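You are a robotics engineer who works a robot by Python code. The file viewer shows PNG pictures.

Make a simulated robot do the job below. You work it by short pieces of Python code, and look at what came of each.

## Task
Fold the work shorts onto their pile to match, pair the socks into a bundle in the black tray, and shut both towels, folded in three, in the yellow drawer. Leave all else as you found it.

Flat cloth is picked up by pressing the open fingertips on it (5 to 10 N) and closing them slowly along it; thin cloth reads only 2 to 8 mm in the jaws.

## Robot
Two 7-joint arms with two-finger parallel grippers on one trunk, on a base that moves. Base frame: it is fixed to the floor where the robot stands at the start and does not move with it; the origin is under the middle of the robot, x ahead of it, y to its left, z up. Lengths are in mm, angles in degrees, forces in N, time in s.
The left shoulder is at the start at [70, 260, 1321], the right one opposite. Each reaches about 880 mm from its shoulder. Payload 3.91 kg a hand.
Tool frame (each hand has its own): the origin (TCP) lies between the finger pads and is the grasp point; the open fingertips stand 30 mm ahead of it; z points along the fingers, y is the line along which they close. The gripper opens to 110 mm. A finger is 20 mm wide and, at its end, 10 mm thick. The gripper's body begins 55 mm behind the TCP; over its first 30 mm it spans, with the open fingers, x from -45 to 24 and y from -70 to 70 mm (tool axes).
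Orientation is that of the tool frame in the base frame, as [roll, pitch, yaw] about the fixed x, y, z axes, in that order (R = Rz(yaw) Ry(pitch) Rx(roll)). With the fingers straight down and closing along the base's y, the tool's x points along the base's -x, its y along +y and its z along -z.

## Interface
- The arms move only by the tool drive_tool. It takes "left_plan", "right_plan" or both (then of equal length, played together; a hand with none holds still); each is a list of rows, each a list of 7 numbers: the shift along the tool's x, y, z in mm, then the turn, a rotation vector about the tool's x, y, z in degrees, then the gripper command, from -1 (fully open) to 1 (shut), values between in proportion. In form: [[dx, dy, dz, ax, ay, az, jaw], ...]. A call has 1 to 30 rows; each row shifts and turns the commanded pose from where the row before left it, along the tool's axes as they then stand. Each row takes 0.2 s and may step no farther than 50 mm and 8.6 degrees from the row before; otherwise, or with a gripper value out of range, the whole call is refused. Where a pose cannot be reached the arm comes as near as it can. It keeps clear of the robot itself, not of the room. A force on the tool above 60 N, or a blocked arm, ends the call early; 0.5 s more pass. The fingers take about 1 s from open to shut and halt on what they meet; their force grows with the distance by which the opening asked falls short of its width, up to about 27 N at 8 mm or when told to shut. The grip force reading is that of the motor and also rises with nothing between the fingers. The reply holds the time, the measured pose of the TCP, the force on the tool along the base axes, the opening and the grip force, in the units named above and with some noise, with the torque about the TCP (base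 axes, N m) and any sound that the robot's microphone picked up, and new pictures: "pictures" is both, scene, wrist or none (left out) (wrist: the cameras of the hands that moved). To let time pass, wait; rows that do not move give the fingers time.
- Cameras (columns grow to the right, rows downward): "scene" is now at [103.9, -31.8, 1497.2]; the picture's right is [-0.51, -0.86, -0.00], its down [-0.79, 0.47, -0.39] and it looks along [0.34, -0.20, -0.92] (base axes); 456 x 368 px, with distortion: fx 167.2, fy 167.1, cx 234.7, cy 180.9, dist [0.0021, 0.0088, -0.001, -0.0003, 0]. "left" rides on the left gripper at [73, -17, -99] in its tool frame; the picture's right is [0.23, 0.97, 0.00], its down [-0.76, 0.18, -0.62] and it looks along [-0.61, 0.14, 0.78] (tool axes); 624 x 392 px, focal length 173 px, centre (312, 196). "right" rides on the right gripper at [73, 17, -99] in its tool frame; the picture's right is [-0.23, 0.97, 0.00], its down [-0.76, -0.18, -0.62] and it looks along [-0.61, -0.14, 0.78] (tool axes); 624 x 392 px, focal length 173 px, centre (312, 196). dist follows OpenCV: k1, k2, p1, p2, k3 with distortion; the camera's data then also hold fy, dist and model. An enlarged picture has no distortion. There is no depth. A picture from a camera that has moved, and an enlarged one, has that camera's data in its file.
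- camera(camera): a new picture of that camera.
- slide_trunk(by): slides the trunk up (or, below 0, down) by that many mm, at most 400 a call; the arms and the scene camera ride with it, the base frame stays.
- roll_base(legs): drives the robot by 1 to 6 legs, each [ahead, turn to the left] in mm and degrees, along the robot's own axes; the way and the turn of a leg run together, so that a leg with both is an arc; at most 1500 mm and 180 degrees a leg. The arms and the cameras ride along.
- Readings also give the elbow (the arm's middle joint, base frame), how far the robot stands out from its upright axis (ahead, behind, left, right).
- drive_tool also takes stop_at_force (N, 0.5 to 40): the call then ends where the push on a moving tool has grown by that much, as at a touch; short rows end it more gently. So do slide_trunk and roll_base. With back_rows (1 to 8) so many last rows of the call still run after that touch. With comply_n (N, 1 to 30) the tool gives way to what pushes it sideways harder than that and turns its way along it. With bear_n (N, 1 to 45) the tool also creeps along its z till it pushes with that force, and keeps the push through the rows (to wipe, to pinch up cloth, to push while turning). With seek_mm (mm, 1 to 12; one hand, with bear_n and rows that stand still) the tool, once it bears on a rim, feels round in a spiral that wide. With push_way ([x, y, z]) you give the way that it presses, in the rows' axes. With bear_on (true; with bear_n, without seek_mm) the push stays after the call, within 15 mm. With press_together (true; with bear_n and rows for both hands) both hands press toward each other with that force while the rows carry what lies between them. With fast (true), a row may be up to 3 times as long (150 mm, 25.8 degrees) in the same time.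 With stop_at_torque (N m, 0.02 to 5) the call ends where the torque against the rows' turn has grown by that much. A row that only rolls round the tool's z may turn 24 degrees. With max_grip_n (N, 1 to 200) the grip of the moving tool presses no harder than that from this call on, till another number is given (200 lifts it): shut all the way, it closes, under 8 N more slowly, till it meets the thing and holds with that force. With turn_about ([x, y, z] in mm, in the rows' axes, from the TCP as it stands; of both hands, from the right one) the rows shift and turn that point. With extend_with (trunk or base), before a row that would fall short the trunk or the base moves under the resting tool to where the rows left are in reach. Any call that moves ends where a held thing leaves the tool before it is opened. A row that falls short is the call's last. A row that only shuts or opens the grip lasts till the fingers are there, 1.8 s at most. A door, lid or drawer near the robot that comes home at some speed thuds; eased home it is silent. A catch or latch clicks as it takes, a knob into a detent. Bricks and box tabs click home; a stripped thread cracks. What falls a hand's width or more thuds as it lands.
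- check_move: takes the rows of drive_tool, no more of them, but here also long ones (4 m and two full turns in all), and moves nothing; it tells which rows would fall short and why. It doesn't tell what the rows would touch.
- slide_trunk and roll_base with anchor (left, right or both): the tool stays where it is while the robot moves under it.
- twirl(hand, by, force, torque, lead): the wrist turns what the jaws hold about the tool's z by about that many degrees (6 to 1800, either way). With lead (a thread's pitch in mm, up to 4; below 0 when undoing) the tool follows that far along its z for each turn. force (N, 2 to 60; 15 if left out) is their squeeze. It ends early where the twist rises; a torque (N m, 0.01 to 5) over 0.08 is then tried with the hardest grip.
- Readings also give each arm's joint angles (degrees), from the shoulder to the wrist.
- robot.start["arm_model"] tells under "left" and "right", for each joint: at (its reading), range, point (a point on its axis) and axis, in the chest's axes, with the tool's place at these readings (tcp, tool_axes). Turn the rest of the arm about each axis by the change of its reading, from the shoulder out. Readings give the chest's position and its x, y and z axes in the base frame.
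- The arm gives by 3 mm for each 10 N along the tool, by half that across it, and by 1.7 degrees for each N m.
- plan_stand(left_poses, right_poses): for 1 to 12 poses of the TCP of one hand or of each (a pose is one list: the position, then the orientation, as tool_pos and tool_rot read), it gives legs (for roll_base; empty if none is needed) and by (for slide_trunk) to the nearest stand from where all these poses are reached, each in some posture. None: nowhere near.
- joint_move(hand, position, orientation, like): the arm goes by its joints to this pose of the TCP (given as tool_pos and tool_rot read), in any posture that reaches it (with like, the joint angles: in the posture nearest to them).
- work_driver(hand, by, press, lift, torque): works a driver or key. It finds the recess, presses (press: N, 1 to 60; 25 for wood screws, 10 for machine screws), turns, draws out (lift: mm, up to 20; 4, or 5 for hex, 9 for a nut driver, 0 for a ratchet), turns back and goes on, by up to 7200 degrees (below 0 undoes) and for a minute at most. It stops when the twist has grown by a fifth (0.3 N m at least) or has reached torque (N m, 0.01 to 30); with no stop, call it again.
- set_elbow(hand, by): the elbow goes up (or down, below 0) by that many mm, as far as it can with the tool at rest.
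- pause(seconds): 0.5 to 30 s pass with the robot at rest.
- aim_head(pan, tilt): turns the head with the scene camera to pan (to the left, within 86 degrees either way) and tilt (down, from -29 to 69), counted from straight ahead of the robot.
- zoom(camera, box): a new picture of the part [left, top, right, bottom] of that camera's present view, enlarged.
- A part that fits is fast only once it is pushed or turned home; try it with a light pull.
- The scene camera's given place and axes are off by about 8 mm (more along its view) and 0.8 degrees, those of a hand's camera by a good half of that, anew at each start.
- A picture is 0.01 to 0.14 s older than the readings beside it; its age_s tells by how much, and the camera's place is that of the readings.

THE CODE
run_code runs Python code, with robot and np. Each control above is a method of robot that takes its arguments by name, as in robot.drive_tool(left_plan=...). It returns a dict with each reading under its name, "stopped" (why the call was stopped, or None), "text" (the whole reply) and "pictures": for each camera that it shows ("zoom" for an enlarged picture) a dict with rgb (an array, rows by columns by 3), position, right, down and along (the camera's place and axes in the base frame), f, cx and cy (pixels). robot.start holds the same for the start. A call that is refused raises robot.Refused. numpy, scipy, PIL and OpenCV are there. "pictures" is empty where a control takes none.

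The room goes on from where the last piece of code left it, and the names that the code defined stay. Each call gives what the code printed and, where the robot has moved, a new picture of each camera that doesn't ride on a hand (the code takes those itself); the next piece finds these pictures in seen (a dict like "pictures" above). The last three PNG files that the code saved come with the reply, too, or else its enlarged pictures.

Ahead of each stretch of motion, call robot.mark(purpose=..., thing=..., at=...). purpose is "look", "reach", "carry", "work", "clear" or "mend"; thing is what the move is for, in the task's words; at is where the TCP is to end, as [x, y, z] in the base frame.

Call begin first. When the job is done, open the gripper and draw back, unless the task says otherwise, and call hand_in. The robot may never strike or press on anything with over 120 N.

Request:
begin()

```text
The code runs in /workdir/runs/start0.
t: 0.0
left_tool_pos: [386.2, -19.0, 845.9]
left_tool_rot: [179.9, 0.0, 179.9]
left_wrist_force: [0.0, 0.0, 0.0]
left_torque: [0.0, 0.0, 0.0]
left_gripper_width: 110.1
left_gripper_force: 0.0
left_joint angles: [10.7, -8.7, -41.6, 96.0, 2.0, -109.8, 40.3]
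left_elbow: [162.0, 183.0, 960.0]
right_tool_pos: [277.9, -363.2, 864.9]
right_tool_rot: [180.0, -0.1, -180.0]
right_wrist_force: [0.0, 0.0, 0.0]
right_torque: [0.0, 0.0, 0.0]
right_gripper_width: 110.1
right_gripper_force: 0.0
right_joint angles: [50.0, 63.4, -89.0, 129.5, -72.2, -35.4, 150.3]
right_elbow: [221.0, -585.0, 1194.0]
trunk travel left (down, up): [-831.0, 109.0]
robot x, y, heading: [-2.9, -0.9, 0.2]
stands out: [440.0, 280.0, 320.0, 650.0]
chest position: [0.1, -0.3, 1320.6]
chest axes: [[1.0, 0.0, -0.0001], [0.0, 1.0, 0.0002], [0.0001, -0.0002, 1.0]]
head pan, tilt: [-30.4, 67.0]
at 0 s; pictures: scene
```

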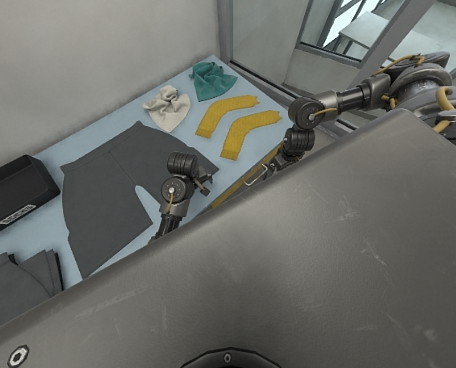

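```python
from PIL import Image
import json
print(robot.start.keys())
for k,v in robot.start.items():
    if k not in('pictures','text'): print(k, v)
def save(p,name,scale=1):
    im=Image.fromarray(np.asarray(p['rgb']).astype('uint8'))
    if scale!=1: im=im.resize((int(im.width*scale),int(im.height*scale)),Image.LANCZOS)
    im.save(name)
r=robot.camera(camera='scene'); ps=r['pictures']['scene']; print({k:v for k,v in ps.items() if k!='rgb'})
save(ps,'s.png',3)
r=robot.camera(camera='left'); pl=r['pictures']['left']; save(pl,'l.png',2);print({k:v for k,v in pl.items() if k!='rgb'})
r=robot.camera(camera='right'); pr=r['pictures']['right']; save(pr,'r.png',2)
```

```text
dict_keys(['stopped', 'text', 't', 'left_tool_pos', 'left_tool_rot', 'left_wrist_force', 'left_torque', 'left_gripper_width', 'left_gripper_force', 'left_joint angles', 'left_elbow', 'right_tool_pos', 'right_tool_rot', 'right_wrist_force', 'right_torque', 'right_gripper_width', 'right_gripper_force', 'right_joint angles', 'right_elbow', 'trunk travel left (down, up)', 'robot x, y, heading', 'stands out', 'chest position', 'chest axes', 'head pan, tilt', 'pictures', 'arm_model'])
stopped None
t 0.0
left_tool_pos [386.2, -19.0, 845.9]
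left_tool_rot [179.9, 0.0, 179.9]
left_wrist_force [0.0, 0.0, 0.0]
left_torque [0.0, 0.0, 0.0]
left_gripper_width 110.1
left_gripper_force 0.0
left_joint angles [10.7, -8.7, -41.6, 96.0, 2.0, -109.8, 40.3]
left_elbow [162.0, 183.0, 960.0]
right_tool_pos [277.9, -363.2, 864.9]
right_tool_rot [180.0, -0.1, -180.0]
right_wrist_force [0.0, 0.0, 0.0]
right_torque [0.0, 0.0, 0.0]
right_gripper_width 110.1
right_gripper_force 0.0
right_joint angles [50.0, 63.4, -89.0, 129.5, -72.2, -35.4, 150.3]
right_elbow [221.0, -585.0, 1194.0]
trunk travel left (down, up) [-831.0, 109.0]
robot x, y, heading [-2.9, -0.9, 0.2]
stands out [440.0, 280.0, 320.0, 650.0]
chest position [0.1, -0.3, 1320.6]
chest axes [[1.0, 0.0, -0.0001], [0.0, 1.0, 0.0002], [0.0001, -0.0002, 1.0]]
head pan, tilt [-30.4, 67.0]
arm_model {'left': {'at': [10.71, -8.68, -41.55, 96.05, 2.01, -109.85, 40.33], 'range': [[-66.0, 170.0], [-23.0, 147.0], [-147.0, 147.0], [2.0, 144.0], [-84.0, 84.0], [-115.0, 115.0], [-172.0, 172.0]], 'point': [[69.9, 188.1, 0.0], [69.9, 260.4, 0.0], [90.7, 243.3, -110.2], [161.6, 182.9, -360.1], [330.5, 28.5, -310.8], [386.1, -18.7, -284.5], [386.1, -18.7, -339.5]], 'axis': [[0.0, -1.0, 0.0002], [0.9826, 0.0, 0.1859], [-0.1837, 0.1511, 0.9713], [-0.6727, -0.7398, -0.0122], [-0.2582, 0.2193, 0.9409], [-0.648, -0.7617, -0.0003], [0.0004, -0.0008, 1.0]], 'slides': [False, False, False, False, False, False, False], 'tcp': [386.0, -18.6, -474.5], 'tool_axes': [[-1.0, 0.001, 0.0004], [0.001, 1.0, 0.0008], [-0.0004, 0.0008, -1.0]]}, 'right': {'at': [49.97, 63.42, -89.02, 129.55, -72.2, -35.41, 150.28], 'range': [[-66.0, 170.0], [-23.0, 147.0], [-147.0, 147.0], [2.0, 144.0], [-84.0, 84.0], [-115.0, 115.0], [-172.0, 172.0]], 'point': [[69.9, -187.5, 0.1], [69.9, -259.9, 0.1], [108.8, -361.4, -32.5],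 [221.1, -584.4, -126.1], [316.9, -384.8, -202.1], [277.9, -362.6, -265.3], [277.8, -362.6, -320.3]], 'axis': [[0.0, -1.0, 0.0002], [-0.6431, -0.0002, -0.7658], [0.3427, -0.8944, -0.2875], [0.6312, -0.0075, 0.7756], [0.7073, -0.4049, -0.5795], [0.496, 0.8683, -0.0012], [-0.0007, -0.001, -1.0]], 'slides': [False, False, False, False, False, False, False], 'tcp': [277.7, -362.8, -455.3], 'tool_axes': [[-1.0, 0.0003, 0.0007], [0.0003, 1.0, -0.001], [-0.0007, -0.001, -1.0]]}}
{'position': array([ 103.9,  -31.8, 1497.2]), 'right': array([-5.058e-01, -8.626e-01, -1.000e-04]), 'down': array([-0.7942,  0.4658, -0.3901]), 'along': array([ 0.3366, -0.1972, -0.9208]), 'f': 167.2, 'cx': 234.7, 'cy': 180.9, 'fy': 167.1, 'dist': array([ 0.0021,  0.0088, -0.001 , -0.0003,  0.    ]), 'model': 'radial', 'age_s': 0.03}
{'position': array([312.5, -36.3, 944.5]), 'right': array([-0.2248,  0.9744,  0.0011]), 'down': array([0.7627, 0.1753, 0.6225]), 'along': array([ 0.6063,  0.1408, -0.7826]), 'f': 173.3, 'cx': 312.0, 'cy': 196.0, 'age_s': 0.037}
at 0 s; pictures: s.png, l.png, r.png
```

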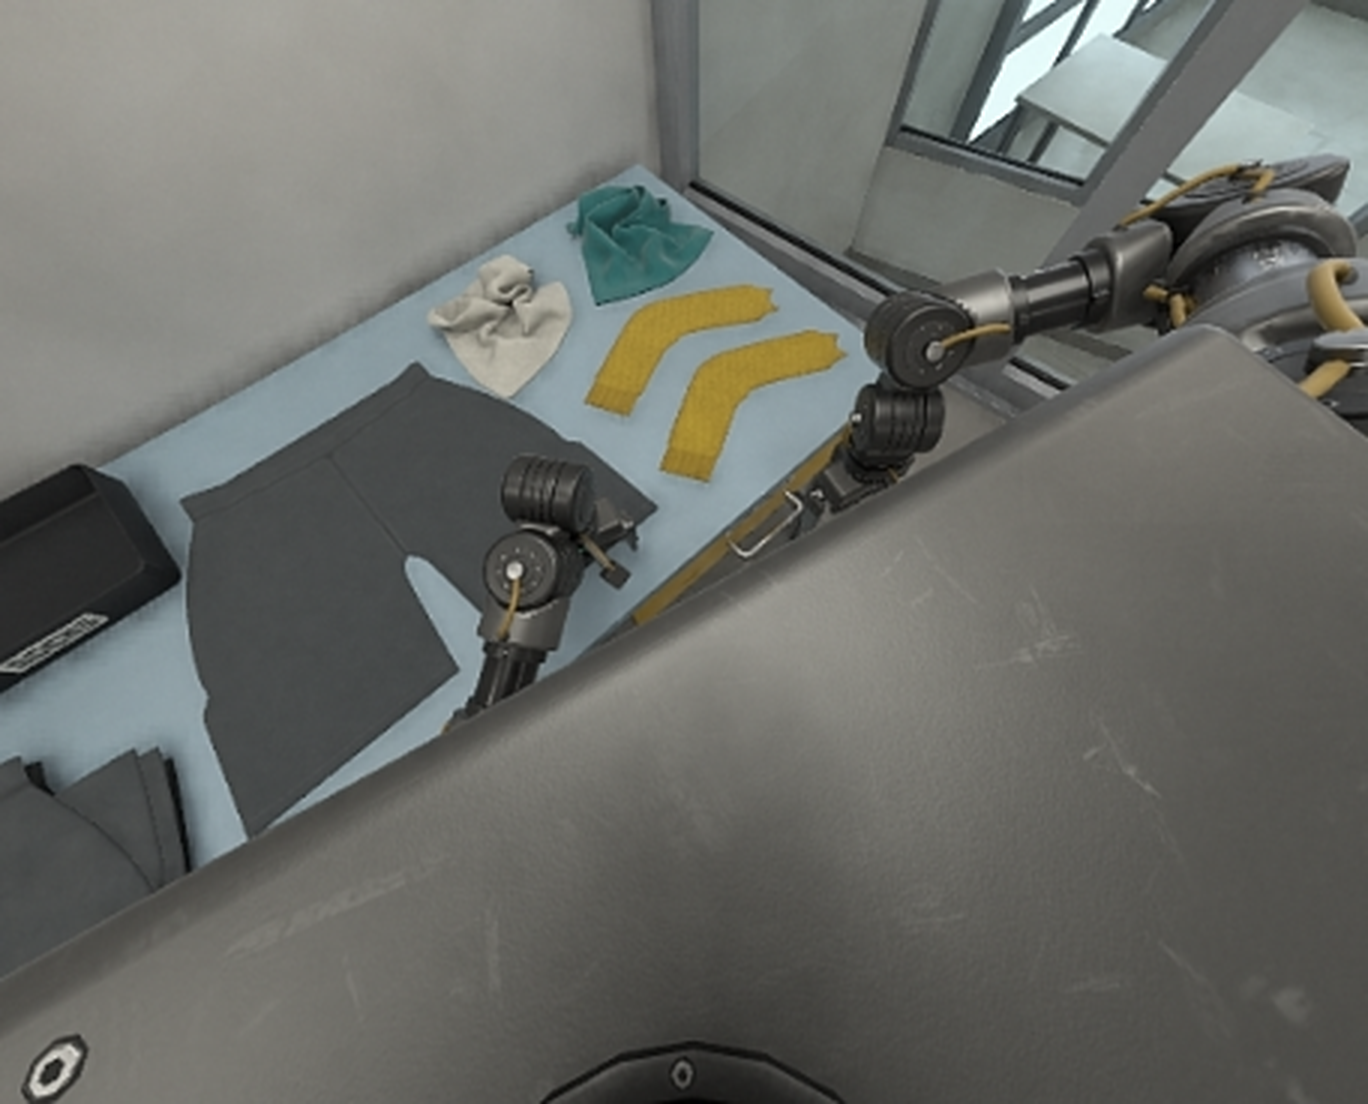

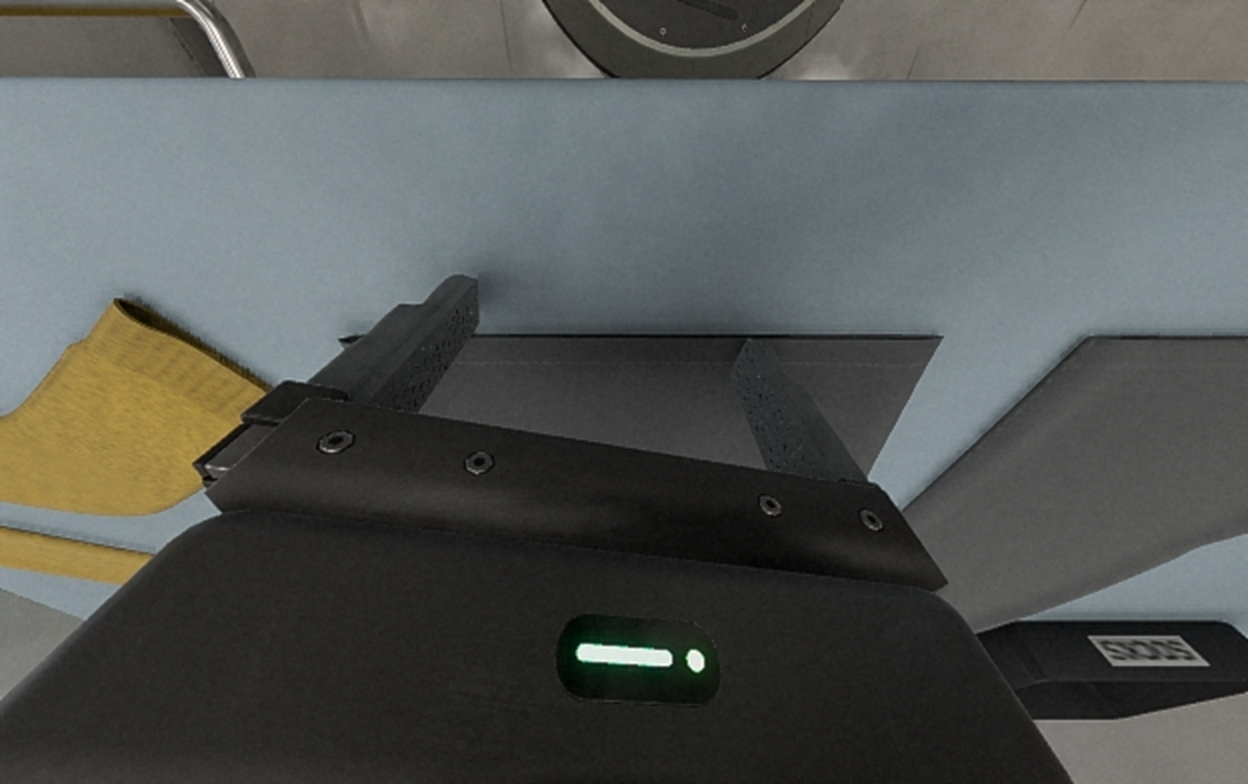

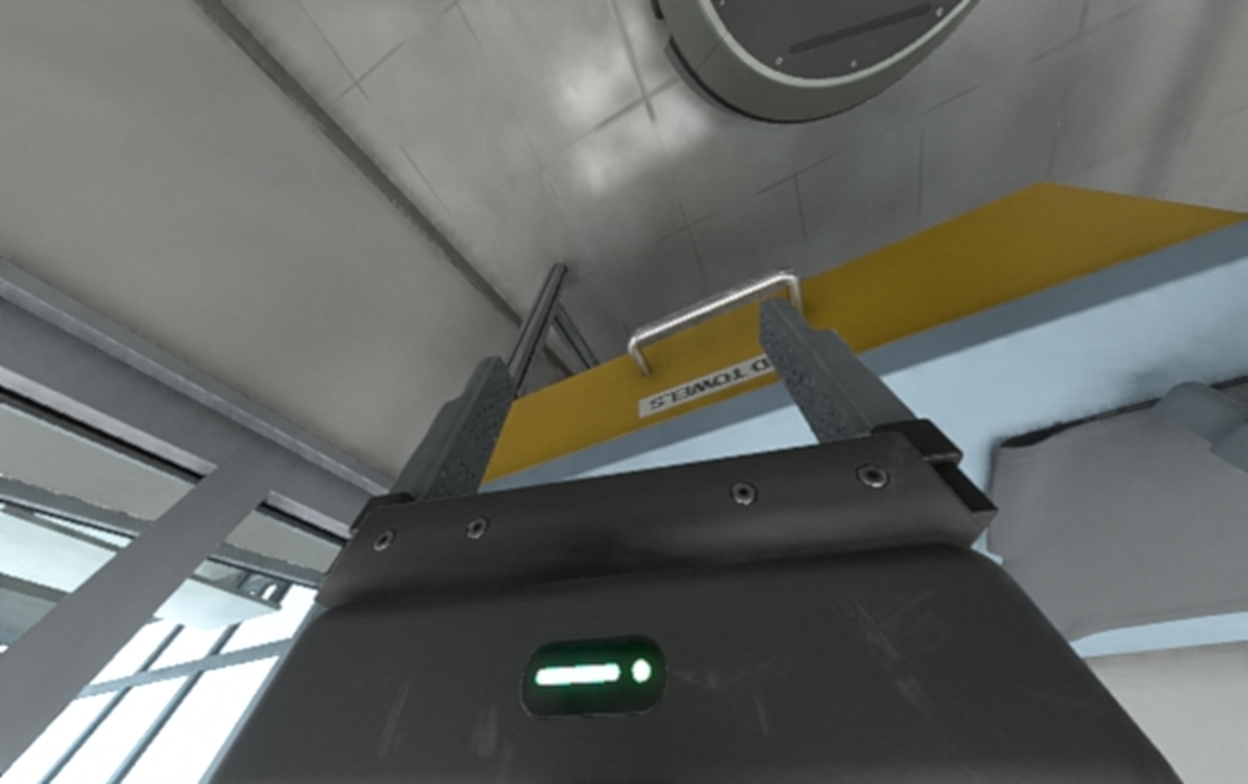

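```python
P0=ps; PL0=pl; PR0=pr
robot.mark(purpose="look",thing="pile of work shorts and black tray",at=[386,-19,846])
r=robot.aim_head(pan=20,tilt=55)
print(r['text'])
P1=r['pictures']['scene']; save(P1,'s.png',3)
print({k:v for k,v in P1.items() if k!='rgb'})
```

```text
t: 1.6
left_tool_pos: [386.2, -19.0, 845.9]
left_tool_rot: [179.9, 0.0, 179.9]
left_wrist_force: [-0.1, 0.0, 0.1]
left_torque: [0.0, -0.02, 0.0]
left_gripper_width: 110.1
left_gripper_force: 0.2
left_joint angles: [10.7, -8.7, -41.6, 96.0, 2.0, -109.9, 40.3]
left_elbow: [162.0, 183.0, 960.0]
right_tool_pos: [277.9, -363.2, 864.9]
right_tool_rot: [180.0, -0.1, -180.0]
right_wrist_force: [0.0, 0.0, 0.0]
right_torque: [0.0, 0.0, 0.0]
right_gripper_width: 110.1
right_gripper_force: 0.0
right_joint angles: [50.0, 63.4, -89.0, 129.5, -72.2, -35.4, 150.3]
right_elbow: [221.0, -585.0, 1194.0]
trunk travel left (down, up): [-831.0, 109.0]
robot x, y, heading: [-2.9, -0.9, 0.2]
stands out: [440.0, 280.0, 320.0, 650.0]
chest position: [0.1, -0.3, 1320.6]
chest axes: [[1.0, 0.0, -0.0001], [0.0, 1.0, 0.0002], [0.0001, -0.0002, 1.0]]
head pan, tilt: [20.0, 54.9]
{'position': array([ 123.7,   26.5, 1512.1]), 'right': array([ 3.422e-01, -9.396e-01, -3.000e-04]), 'down': array([-0.7691, -0.2799, -0.5745]), 'along': array([ 0.5398,  0.1968, -0.8185]), 'f': 167.2, 'cx': 234.7, 'cy': 180.9, 'fy': 167.1, 'dist': array([ 0.0021,  0.0088, -0.001 , -0.0003,  0.    ]), 'model': 'radial', 'age_s': 0.026}
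at 2 s; pictures: scene, s.png
```

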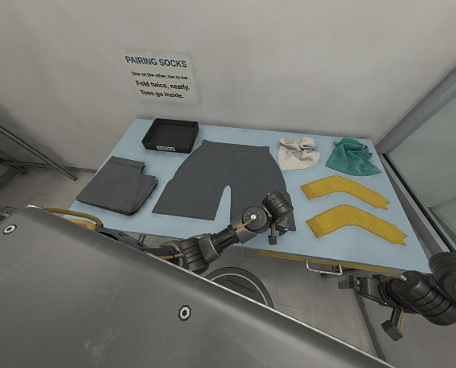

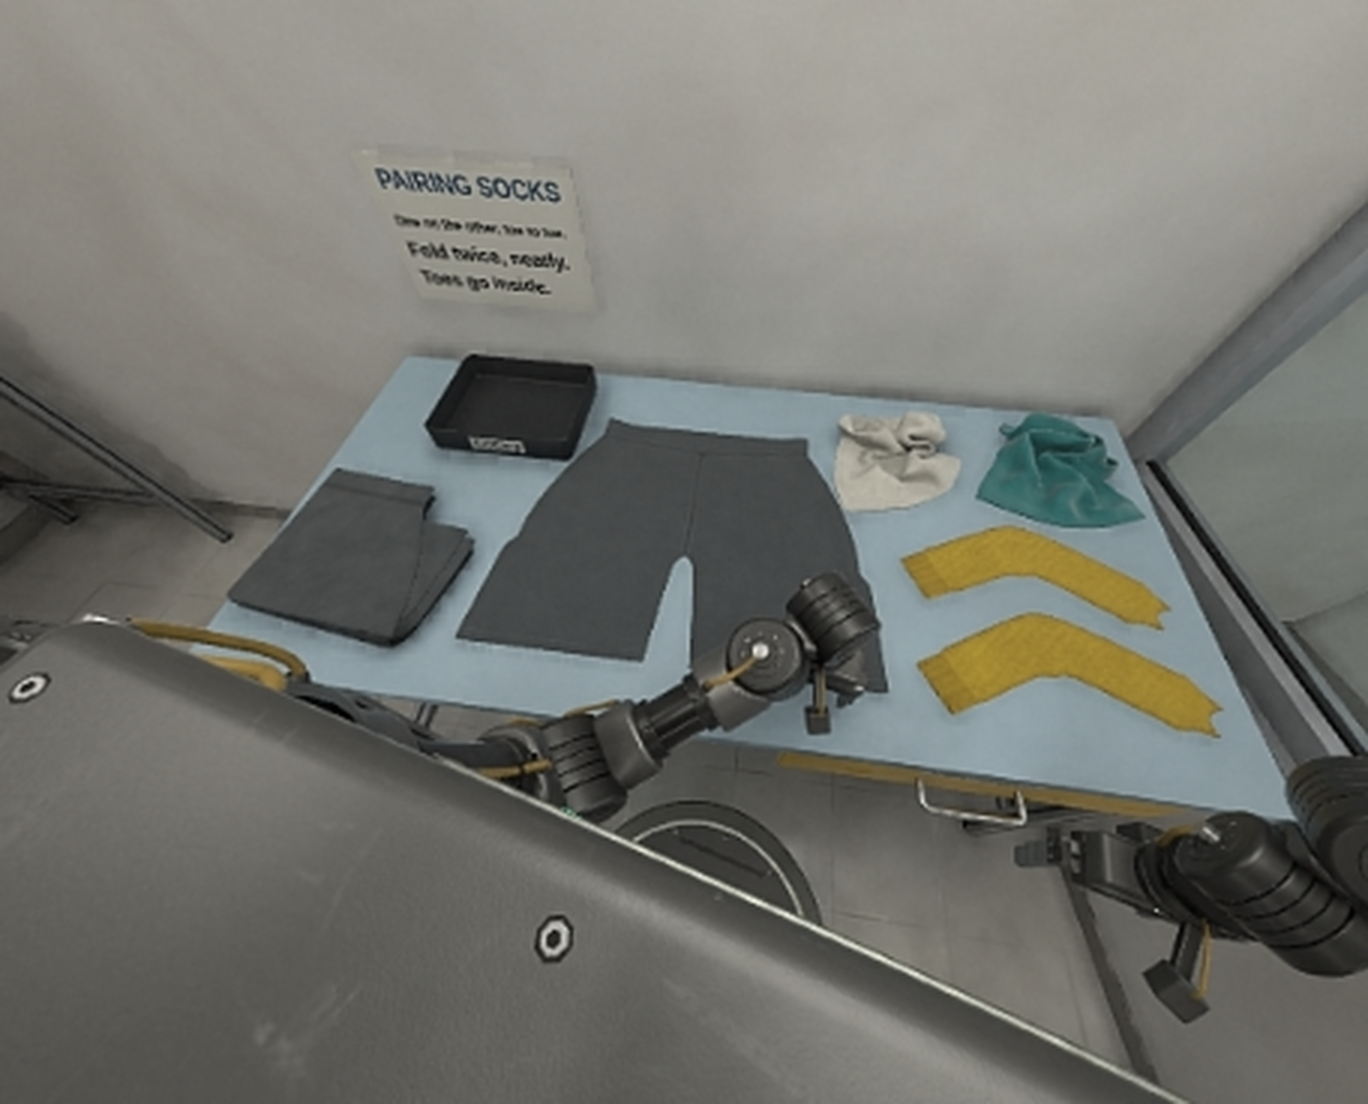

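```python
Z={}
def zoom(name,box,cam='scene',scale=1):
    r=robot.zoom(camera=cam,box=box); p=r['pictures']['zoom']; Z[name]=p
    save(p,name+'.png',scale); return p
p=zoom('sign',[110,40,210,115],scale=2); print(p['rgb'].shape,{k:v for k,v in p.items() if k!='rgb'})
p=zoom('pile',[70,145,170,225],scale=2)
p=zoom('shorts',[140,120,310,250],scale=2)
```

```text
(373, 456, 3) {'position': array([ 123.7,   26.5, 1512.1]), 'right': array([ 3.422e-01, -9.396e-01, -3.000e-04]), 'down': array([-0.7691, -0.2799, -0.5745]), 'along': array([ 0.5398,  0.1968, -0.8185]), 'f': 767.5, 'cx': 568.1, 'cy': 657.1, 'age_s': 0.026}
at 2 s; pictures: sign.png, pile.png, shorts.png
```

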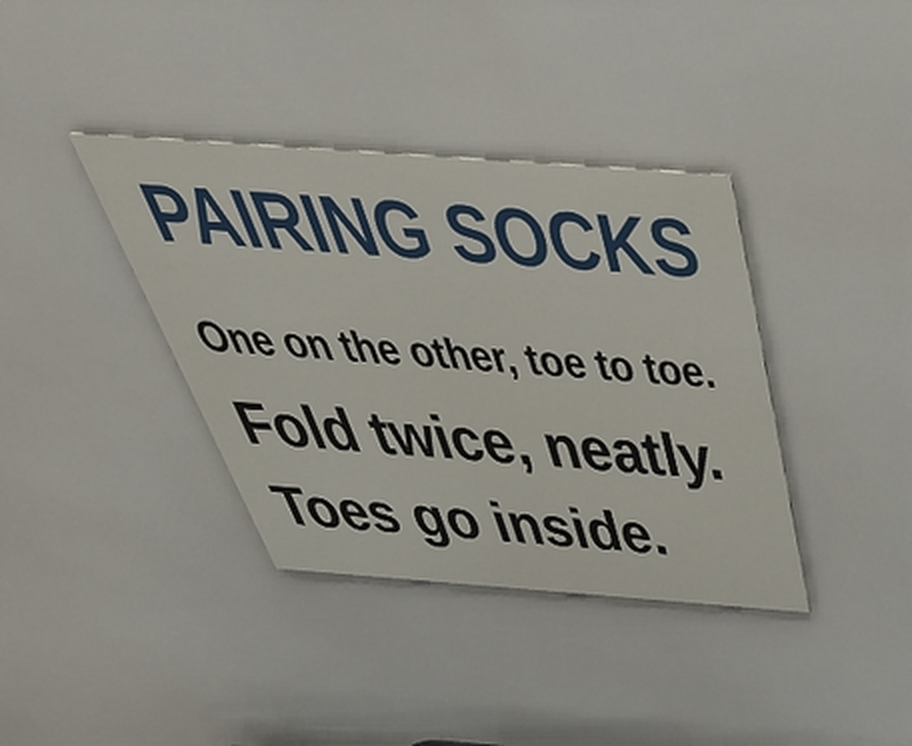

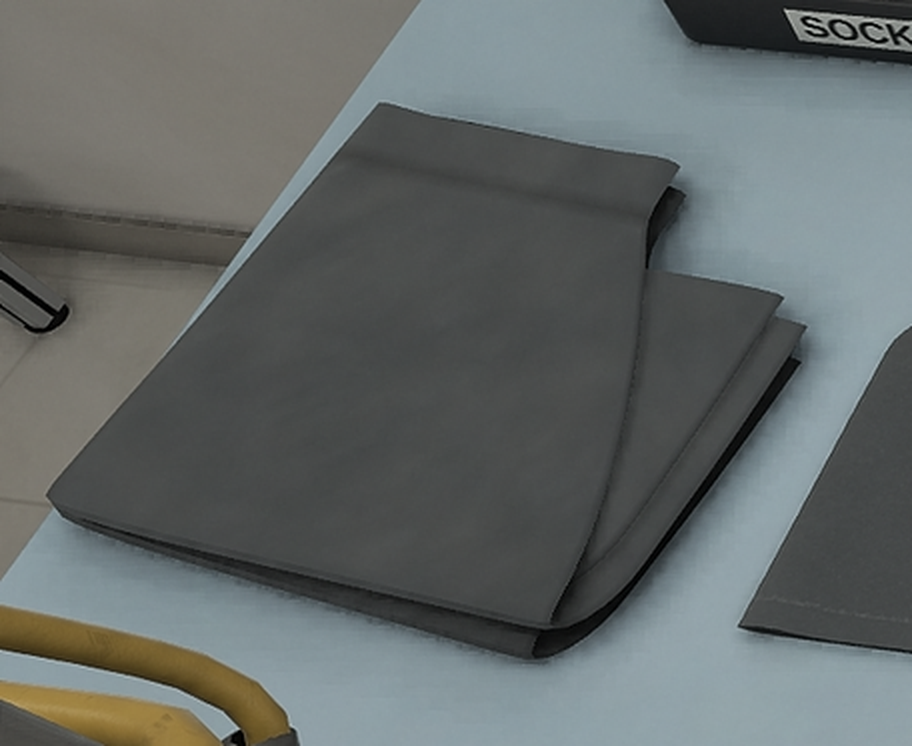

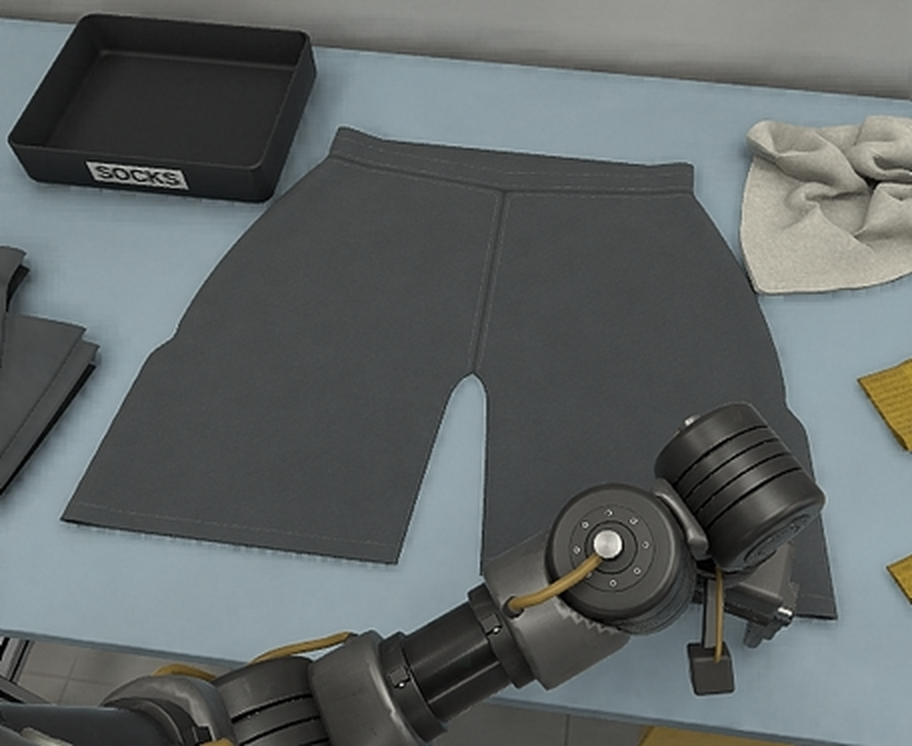

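```python
p=zoom('towels',[270,120,390,200],scale=2)
p=zoom('socks',[290,165,420,265],scale=2)
p=zoom('tray',[130,105,215,165],scale=2)
```

```text
at 2 s; pictures: towels.png, socks.png, tray.png
```

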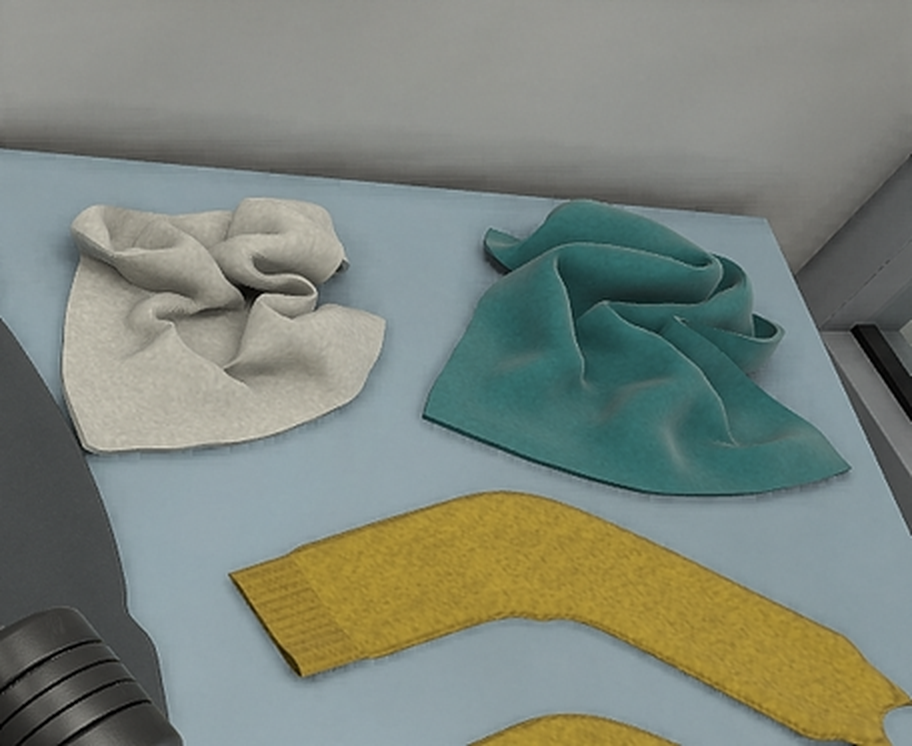

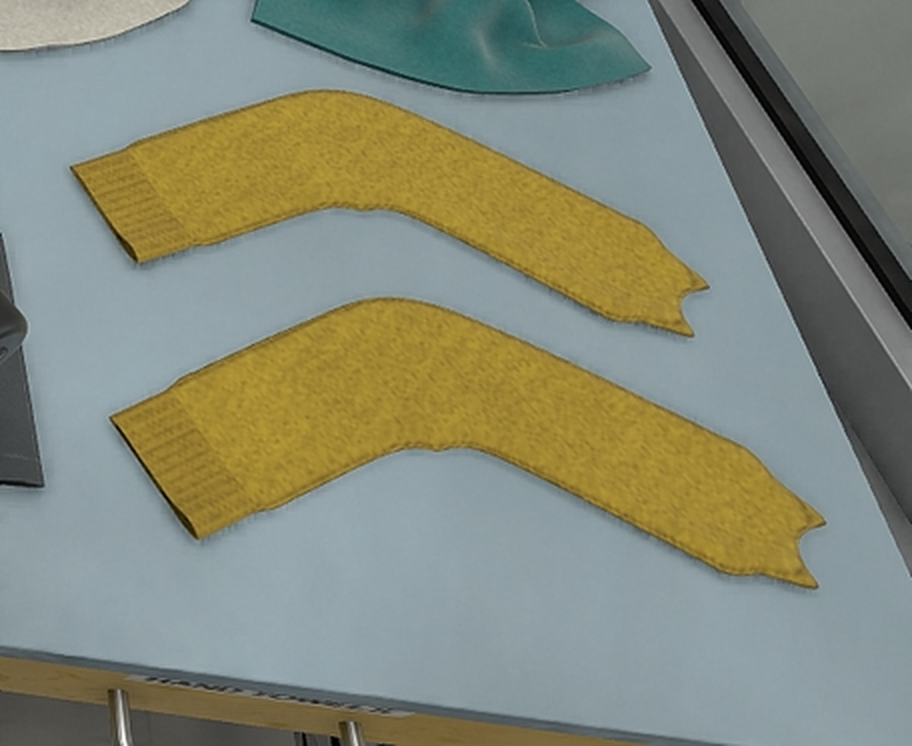

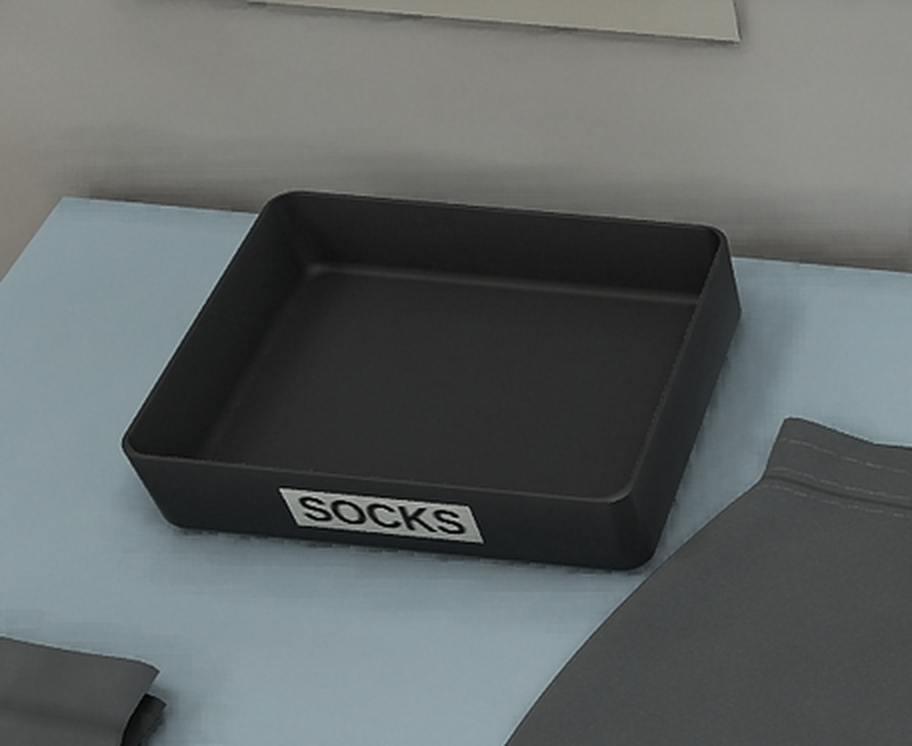

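```python
import cv2
from scipy.spatial.transform import Rotation as Rot
def ray(p,u,v):
    if 'dist' in p and p.get('dist') is not None:
        K=np.array([[p['f'],0,p['cx']],[0,p.get('fy',p['f']),p['cy']],[0,0,1]])
        x,y=cv2.undistortPoints(np.array([[[u,v]]],float),K,np.array(p['dist']))[0,0]
    else:
        x=(u-p['cx'])/p['f']; y=(v-p['cy'])/p['f']
    d=np.array(p['right'])*x+np.array(p['down'])*y+np.array(p['along'])
    return np.array(p['position'],float),d/np.linalg.norm(d)
def onz(p,u,v,z):
    o,d=ray(p,u,v); return o+d*(z-o[2])/d[2]
def tri(*obs):
    A=np.zeros((3,3));b=np.zeros(3)
    rs=[ray(*o) for o in obs]
    for o,d in rs:
        M=np.eye(3)-np.outer(d,d);A+=M;b+=M@o
    X=np.linalg.solve(A,b)
    return X.round(1),[round(float(np.linalg.norm(np.cross(X-o,d))),1) for o,d in rs]
def proj(p,X):
    X=np.atleast_2d(np.array(X,float))-np.array(p['position'])
    x=X@np.array(p['right']);y=X@np.array(p['down']);z=X@np.array(p['along'])
    x=x/z;y=y/z
    if 'dist' in p and p.get('dist') is not None:
        k1,k2,p1,p2,k3=p['dist'];r2=x*x+y*y;s=1+k1*r2+k2*r2**2+k3*r2**3
        x,y=x*s+2*p1*x*y+p2*(r2+2*x*x), y*s+p1*(r2+2*y*y)+2*p2*x*y
    return np.stack([x*p['f']+p['cx'],y*p.get('fy',p['f'])+p['cy']],1),z
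print(tri((PL0,1089/2,337/2),(Z['shorts'],398/2,563/2)))
print(tri((PL0,340/2,338/2),(Z['shorts'],836/2,618/2)))
print(tri((PL0,115/2,298/2),(Z['socks'],198/2,540/2)))
print(tri((PL0,340/2,338/2),(P0,657/3,511/3)))
print(tri((PL0,1089/2,337/2),(P0,458/3,668/3)))
print('handle',tri((PR0,630/2,345/2),(P1,1023/3,822/3)),tri((PR0,795/2,272/2),(P1,922/3,808/3)))
```

```text
(array([351.8, 209. , 795.7]), [8.2, 8.2])
(array([ 426.2, -141.3,  806.4]), [8.2, 8.2])
(array([ 424.3, -227.7,  808.8]), [7.0, 7.0])
(array([ 433. , -148.1,  799.5]), [8.8, 8.8])
(array([353.5, 197.5, 805.2]), [12.0, 12.0])
handle (array([ 365.1, -377.8,  685.2]), [2.5, 2.5]) (array([ 330.1, -236.7,  688.9]), [0.1, 0.1])
at 2 s; pictures: none, as the robot has not moved
```

```python
TH=np.radians(13.0)
def set_th(deg):
    global TH,EU,EV
    TH=np.radians(deg); EU=np.array([np.cos(TH),np.sin(TH),0]); EV=np.array([-np.sin(TH),np.cos(TH),0])
set_th(13.0)
def T2B(u,v,z): return EU*u+EV*v+np.array([0,0,z])
def B2T(X): X=np.array(X,float); return np.array([X@EU,X@EV,X[2]])
def ortho(pics,z,urange,vrange,res=1.0,grid=50,name=None,gain=1.0,marks=None):
    us=np.arange(urange[1],urange[0],-res); vs=np.arange(vrange[1],vrange[0],-res)
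    U,V=np.meshgrid(us,vs,indexing='ij')
    X=U[...,None]*EU+V[...,None]*EV; X[...,2]=z
    out=np.zeros(U.shape+(3,),np.uint8)
    for p in pics:
        uv,d=proj(p,X.reshape(-1,3)); uv=uv.reshape(U.shape+(2,)).astype(np.float32); d=d.reshape(U.shape)
        img=np.asarray(p['rgb']).astype(np.uint8); h,w=img.shape[:2]
        m=(uv[...,0]>=1)&(uv[...,0]<w-2)&(uv[...,1]>=1)&(uv[...,1]<h-2)&(d>0)
        o=cv2.remap(img,uv[...,0]-0.5,uv[...,1]-0.5,cv2.INTER_CUBIC); out[m]=o[m]
    out=np.clip(out.astype(float)*gain,0,255).astype(np.uint8)
    if grid:
        ov=out.copy()
        for u in range(int(np.ceil(urange[0]/grid))*grid,int(urange[1]),grid):
            y=int(round((urange[1]-u)/res)); cv2.line(ov,(0,y),(out.shape[1],y),(255,255,255),1)
        for v in range(int(np.ceil(vrange[0]/grid))*grid,int(vrange[1]),grid):
            x=int(round((vrange[1]-v)/res)); cv2.line(ov,(x,0),(x,out.shape[0]),(255,255,255),1)
        out=cv2.addWeighted(ov,0.25,out,0.75,0)
        for u in range(int(np.ceil(urange[0]/grid))*grid,int(urange[1]),grid):
            y=int(round((urange[1]-u)/res)); cv2.putText(out,str(u),(2,y-2),0,0.4,(255,0,0),1)
        for v in range(int(np.ceil(vrange[0]/grid))*grid,int(vrange[1]),grid):
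            x=int(round((vrange[1]-v)/res)); cv2.putText(out,str(v),(x+2,12),0,0.4,(255,0,0),1)
    if marks is not None:
        for (u,v) in marks:
            cv2.drawMarker(out,(int(round((vrange[1]-v)/res)),int(round((urange[1]-u)/res))),(255,0,255),cv2.MARKER_CROSS,10,1)
    if name: Image.fromarray(out).save(name)
    return out
def tiles(box,nx,ny,cam='scene'):
    l,t,r_,b=box; out=[]
    for i in range(nx):
        for j in range(ny):
            bx=[l+(r_-l)*i/nx-2,t+(b-t)*j/ny-2,l+(r_-l)*(i+1)/nx+2,t+(b-t)*(j+1)/ny+2]
            bx=[max(0,int(bx[0])),max(0,int(bx[1])),int(np.ceil(bx[2])),int(np.ceil(bx[3]))]
            out.append(robot.zoom(camera=cam,box=bx)['pictures']['zoom'])
    return out
T1=tiles([60,110,440,290],5,3)
o=ortho([P1]+T1,790,(250,1050),(-800,850),res=1.1,name='o.png')
o=ortho([PL0],790,(250,700),(-500,400),res=1.0,name='o2.png')
```

```text
at 2 s; pictures: o.png, o2.png
```

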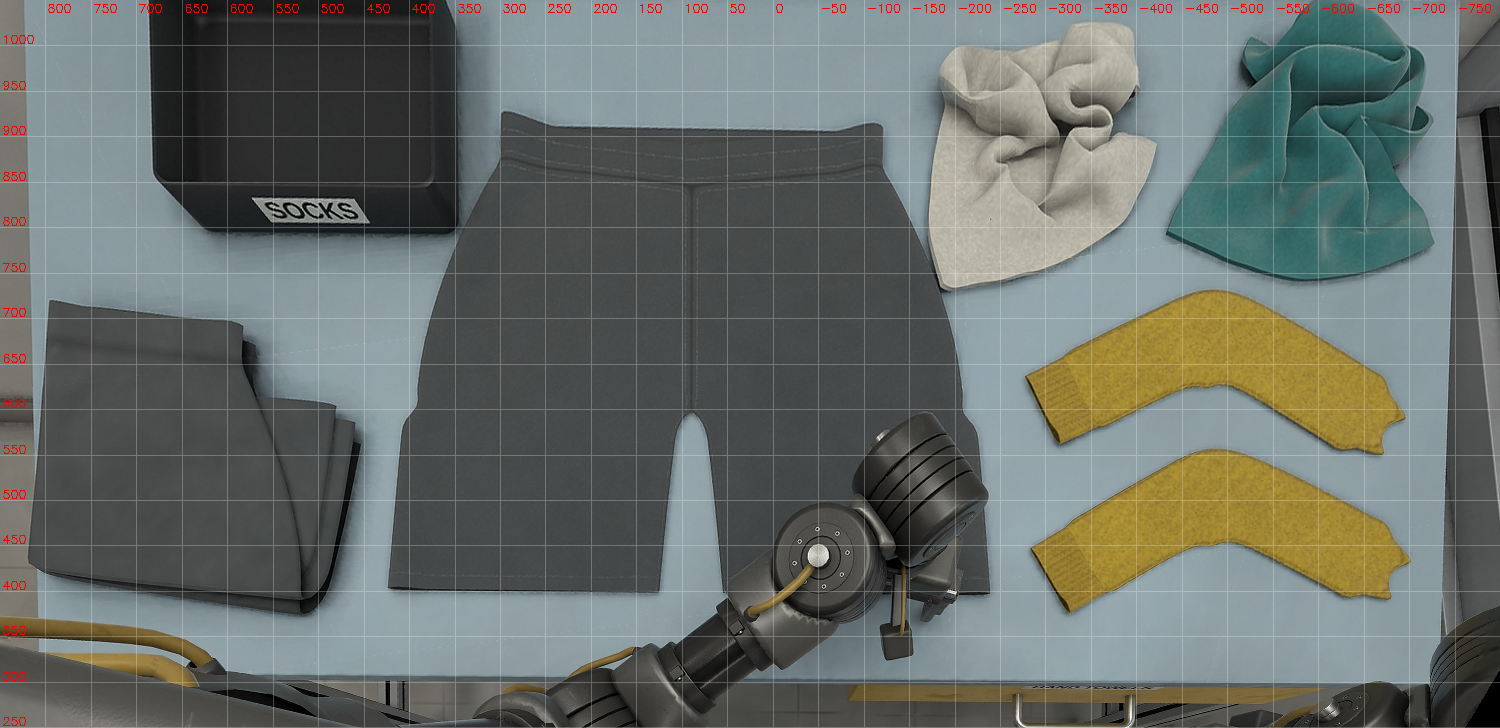

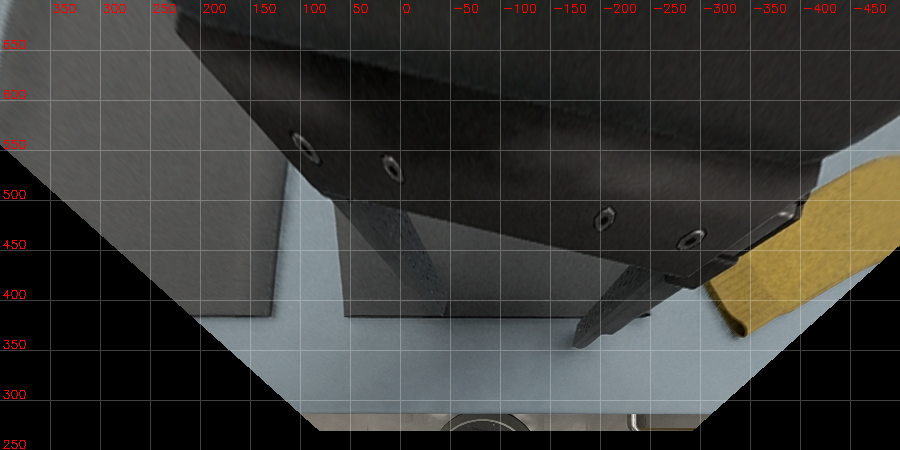

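```python
p=zoom('rz',[230,0,624,250],cam='right',scale=1.8)
p=zoom('lz',[0,0,440,120],cam='left',scale=1.8)
p=zoom('under',[100,215,330,350],scale=2.2)
for z in (200,250,300,350):
    print(z,B2T(onz(PR0,785/2,121/2,z)).round(),onz(PR0,785/2,121/2,z).round(),onz(P1,700/3,802/3,z).round(),onz(P1,820/3,915/3,z).round())
```

```text
200 [ 250. -136.  200.] [275. -77. 200.] [287.  97. 200.] [ 175. -213.  200.]
250 [ 242. -153.  250.] [270. -94. 250.] [281.  94. 250.] [ 173. -204.  250.]
300 [ 234. -169.  300.] [ 266. -112.  300.] [275.  91. 300.] [ 171. -195.  300.]
350 [ 225. -185.  350.] [ 261. -130.  350.] [269.  89. 350.] [ 169. -186.  350.]
at 2 s; pictures: rz.png, lz.png, under.png
```

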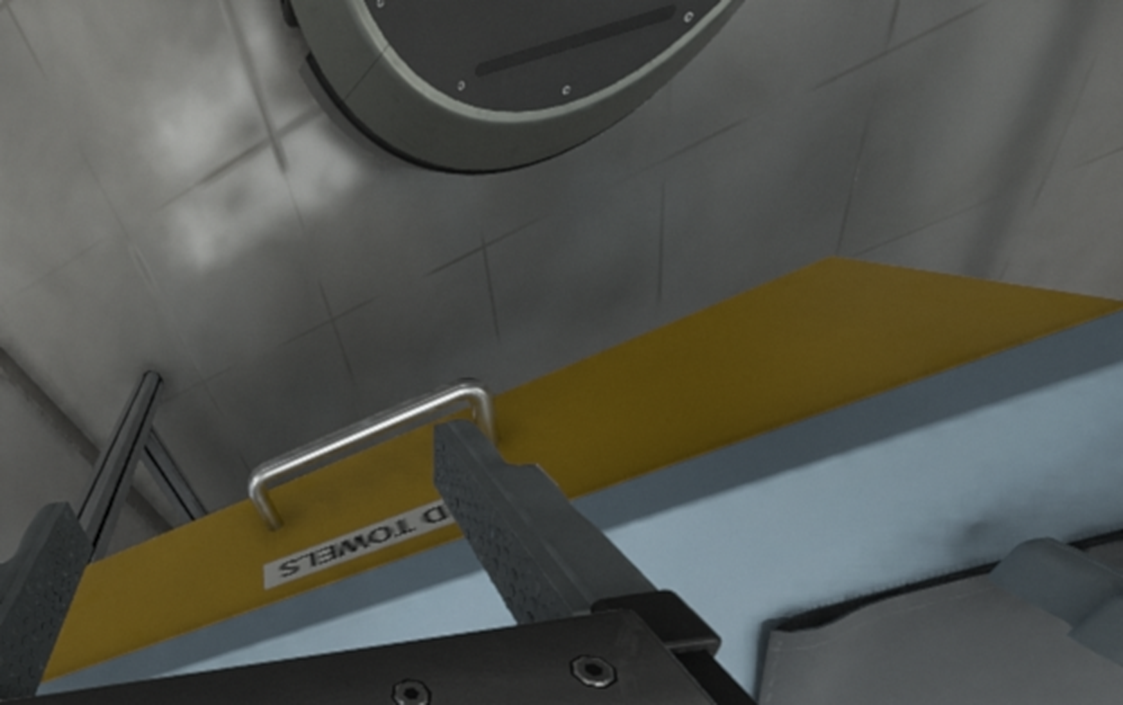

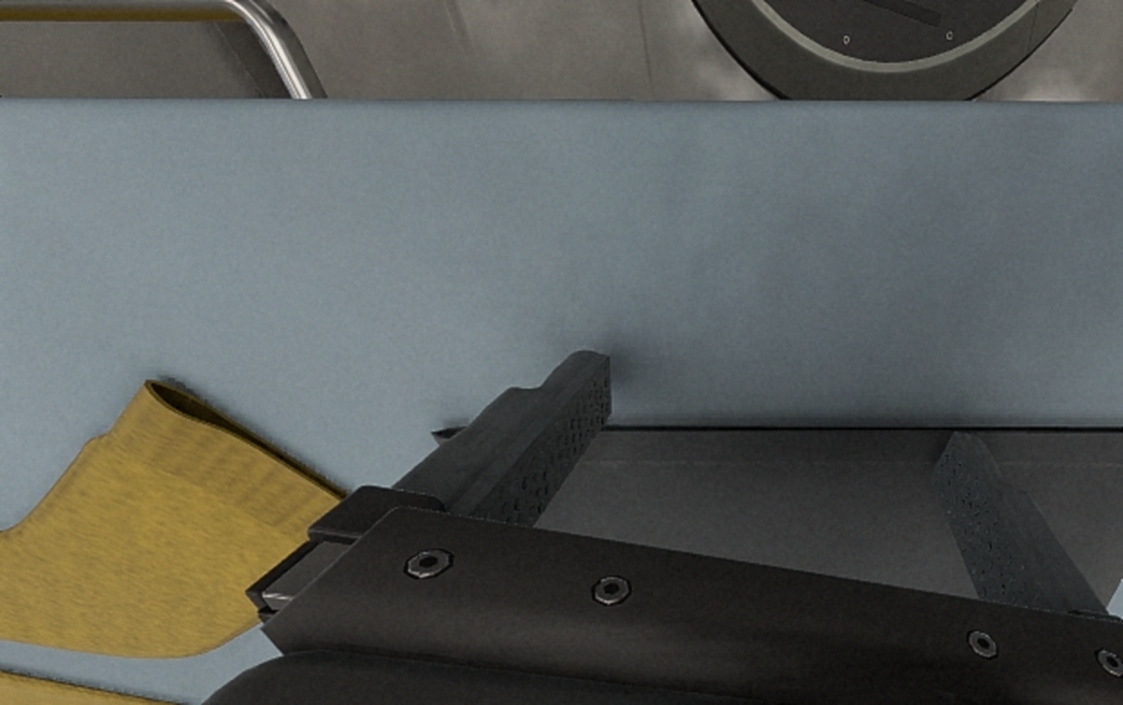

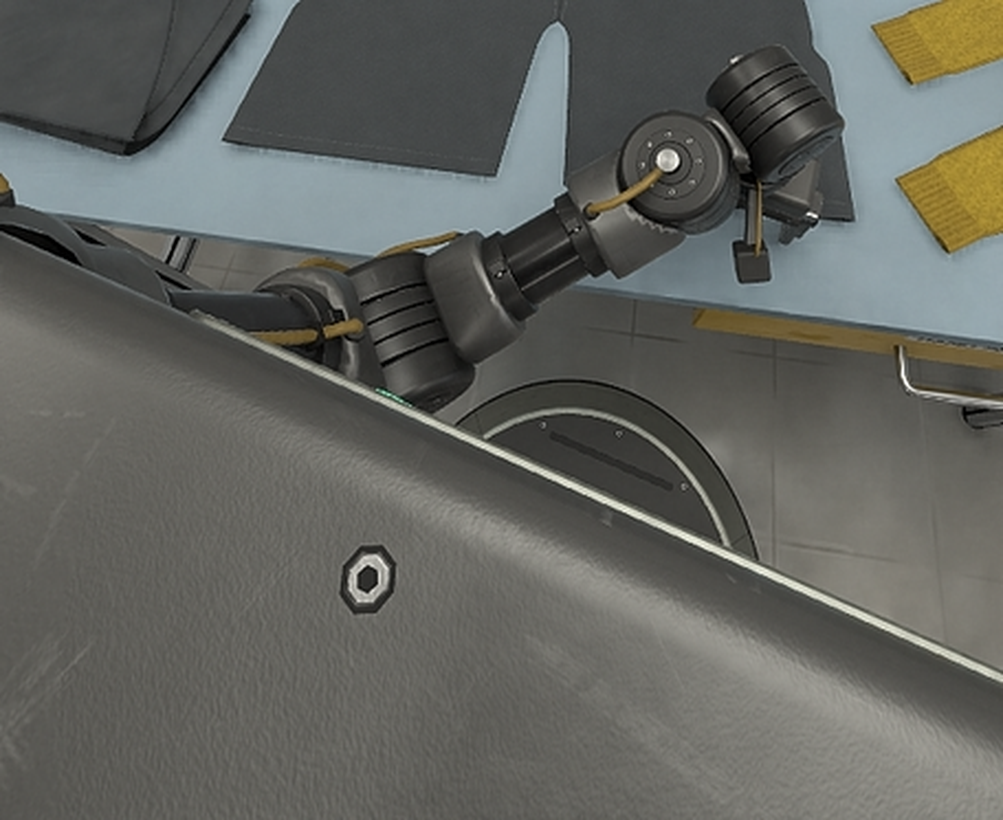

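```python
S=dict(robot.start)
def upd(r):
    for k,v in r.items():
        if k not in ('pictures','text'): S[k]=v
    return r
def Rm(rpy): return Rot.from_euler('xyz',rpy,degrees=True).as_matrix()
def rpy(R): return Rot.from_matrix(R).as_euler('xyz',degrees=True)
def pose(h): return np.array(S[h+'_tool_pos'],float),Rm(S[h+'_tool_rot'])
def rows_from(p0,R0,traj):
    rows=[];p,R=p0,R0
    for (q,Q,j) in traj:
        d=R.T@(q-p); a=Rot.from_matrix(R.T@Q).as_rotvec(degrees=True)
        rows.append([float(x) for x in d]+[float(x) for x in a]+[float(np.clip(j,-1,1))]); p,R=q,Q
    return rows
p,R=pose('right')
tr=[(np.array([230,-200,830.]),R,-1),(np.array([240,-30,700.]),R,-1)]+[(np.array([240-15*i,-30,700.]),R,-1) for i in range(1,20)]
r=robot.check_move(right_plan=rows_from(p,R,tr)); print(r['text']); print({k:v for k,v in r.items() if k!='text'})
```

```text
right hand would fall short: row 1, 2, 3, 4, 5, 6, 7, 8, 9, 10, 11, 12, 13, 14, 15, 16, 17, 18, 19, 20, 21 (row 1: joint 7 at its end (1 is at the shoulder); short by 88.0 mm and 0.0 degrees; no clear posture reaches the last pose from here; it does with the base -100.0 mm ahead and 0.0 to the left; with extend_with the robot looks for a place from which the rows are in reach)
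{'stopped': None, 'right hand would fall short': 'row 1, 2, 3, 4, 5, 6, 7, 8, 9, 10, 11, 12, 13, 14, 15, 16, 17, 18, 19, 20, 21 (row 1: joint 7 at its end (1 is at the shoulder); short by 88.0 mm and 0.0 degrees; no clear posture reaches the last pose from here; it does with the base -100.0 mm ahead and 0.0 to the left; with extend_with the robot looks for a place from which the rows are in reach)', 'pictures': {}}
at 2 s; pictures: scene
```

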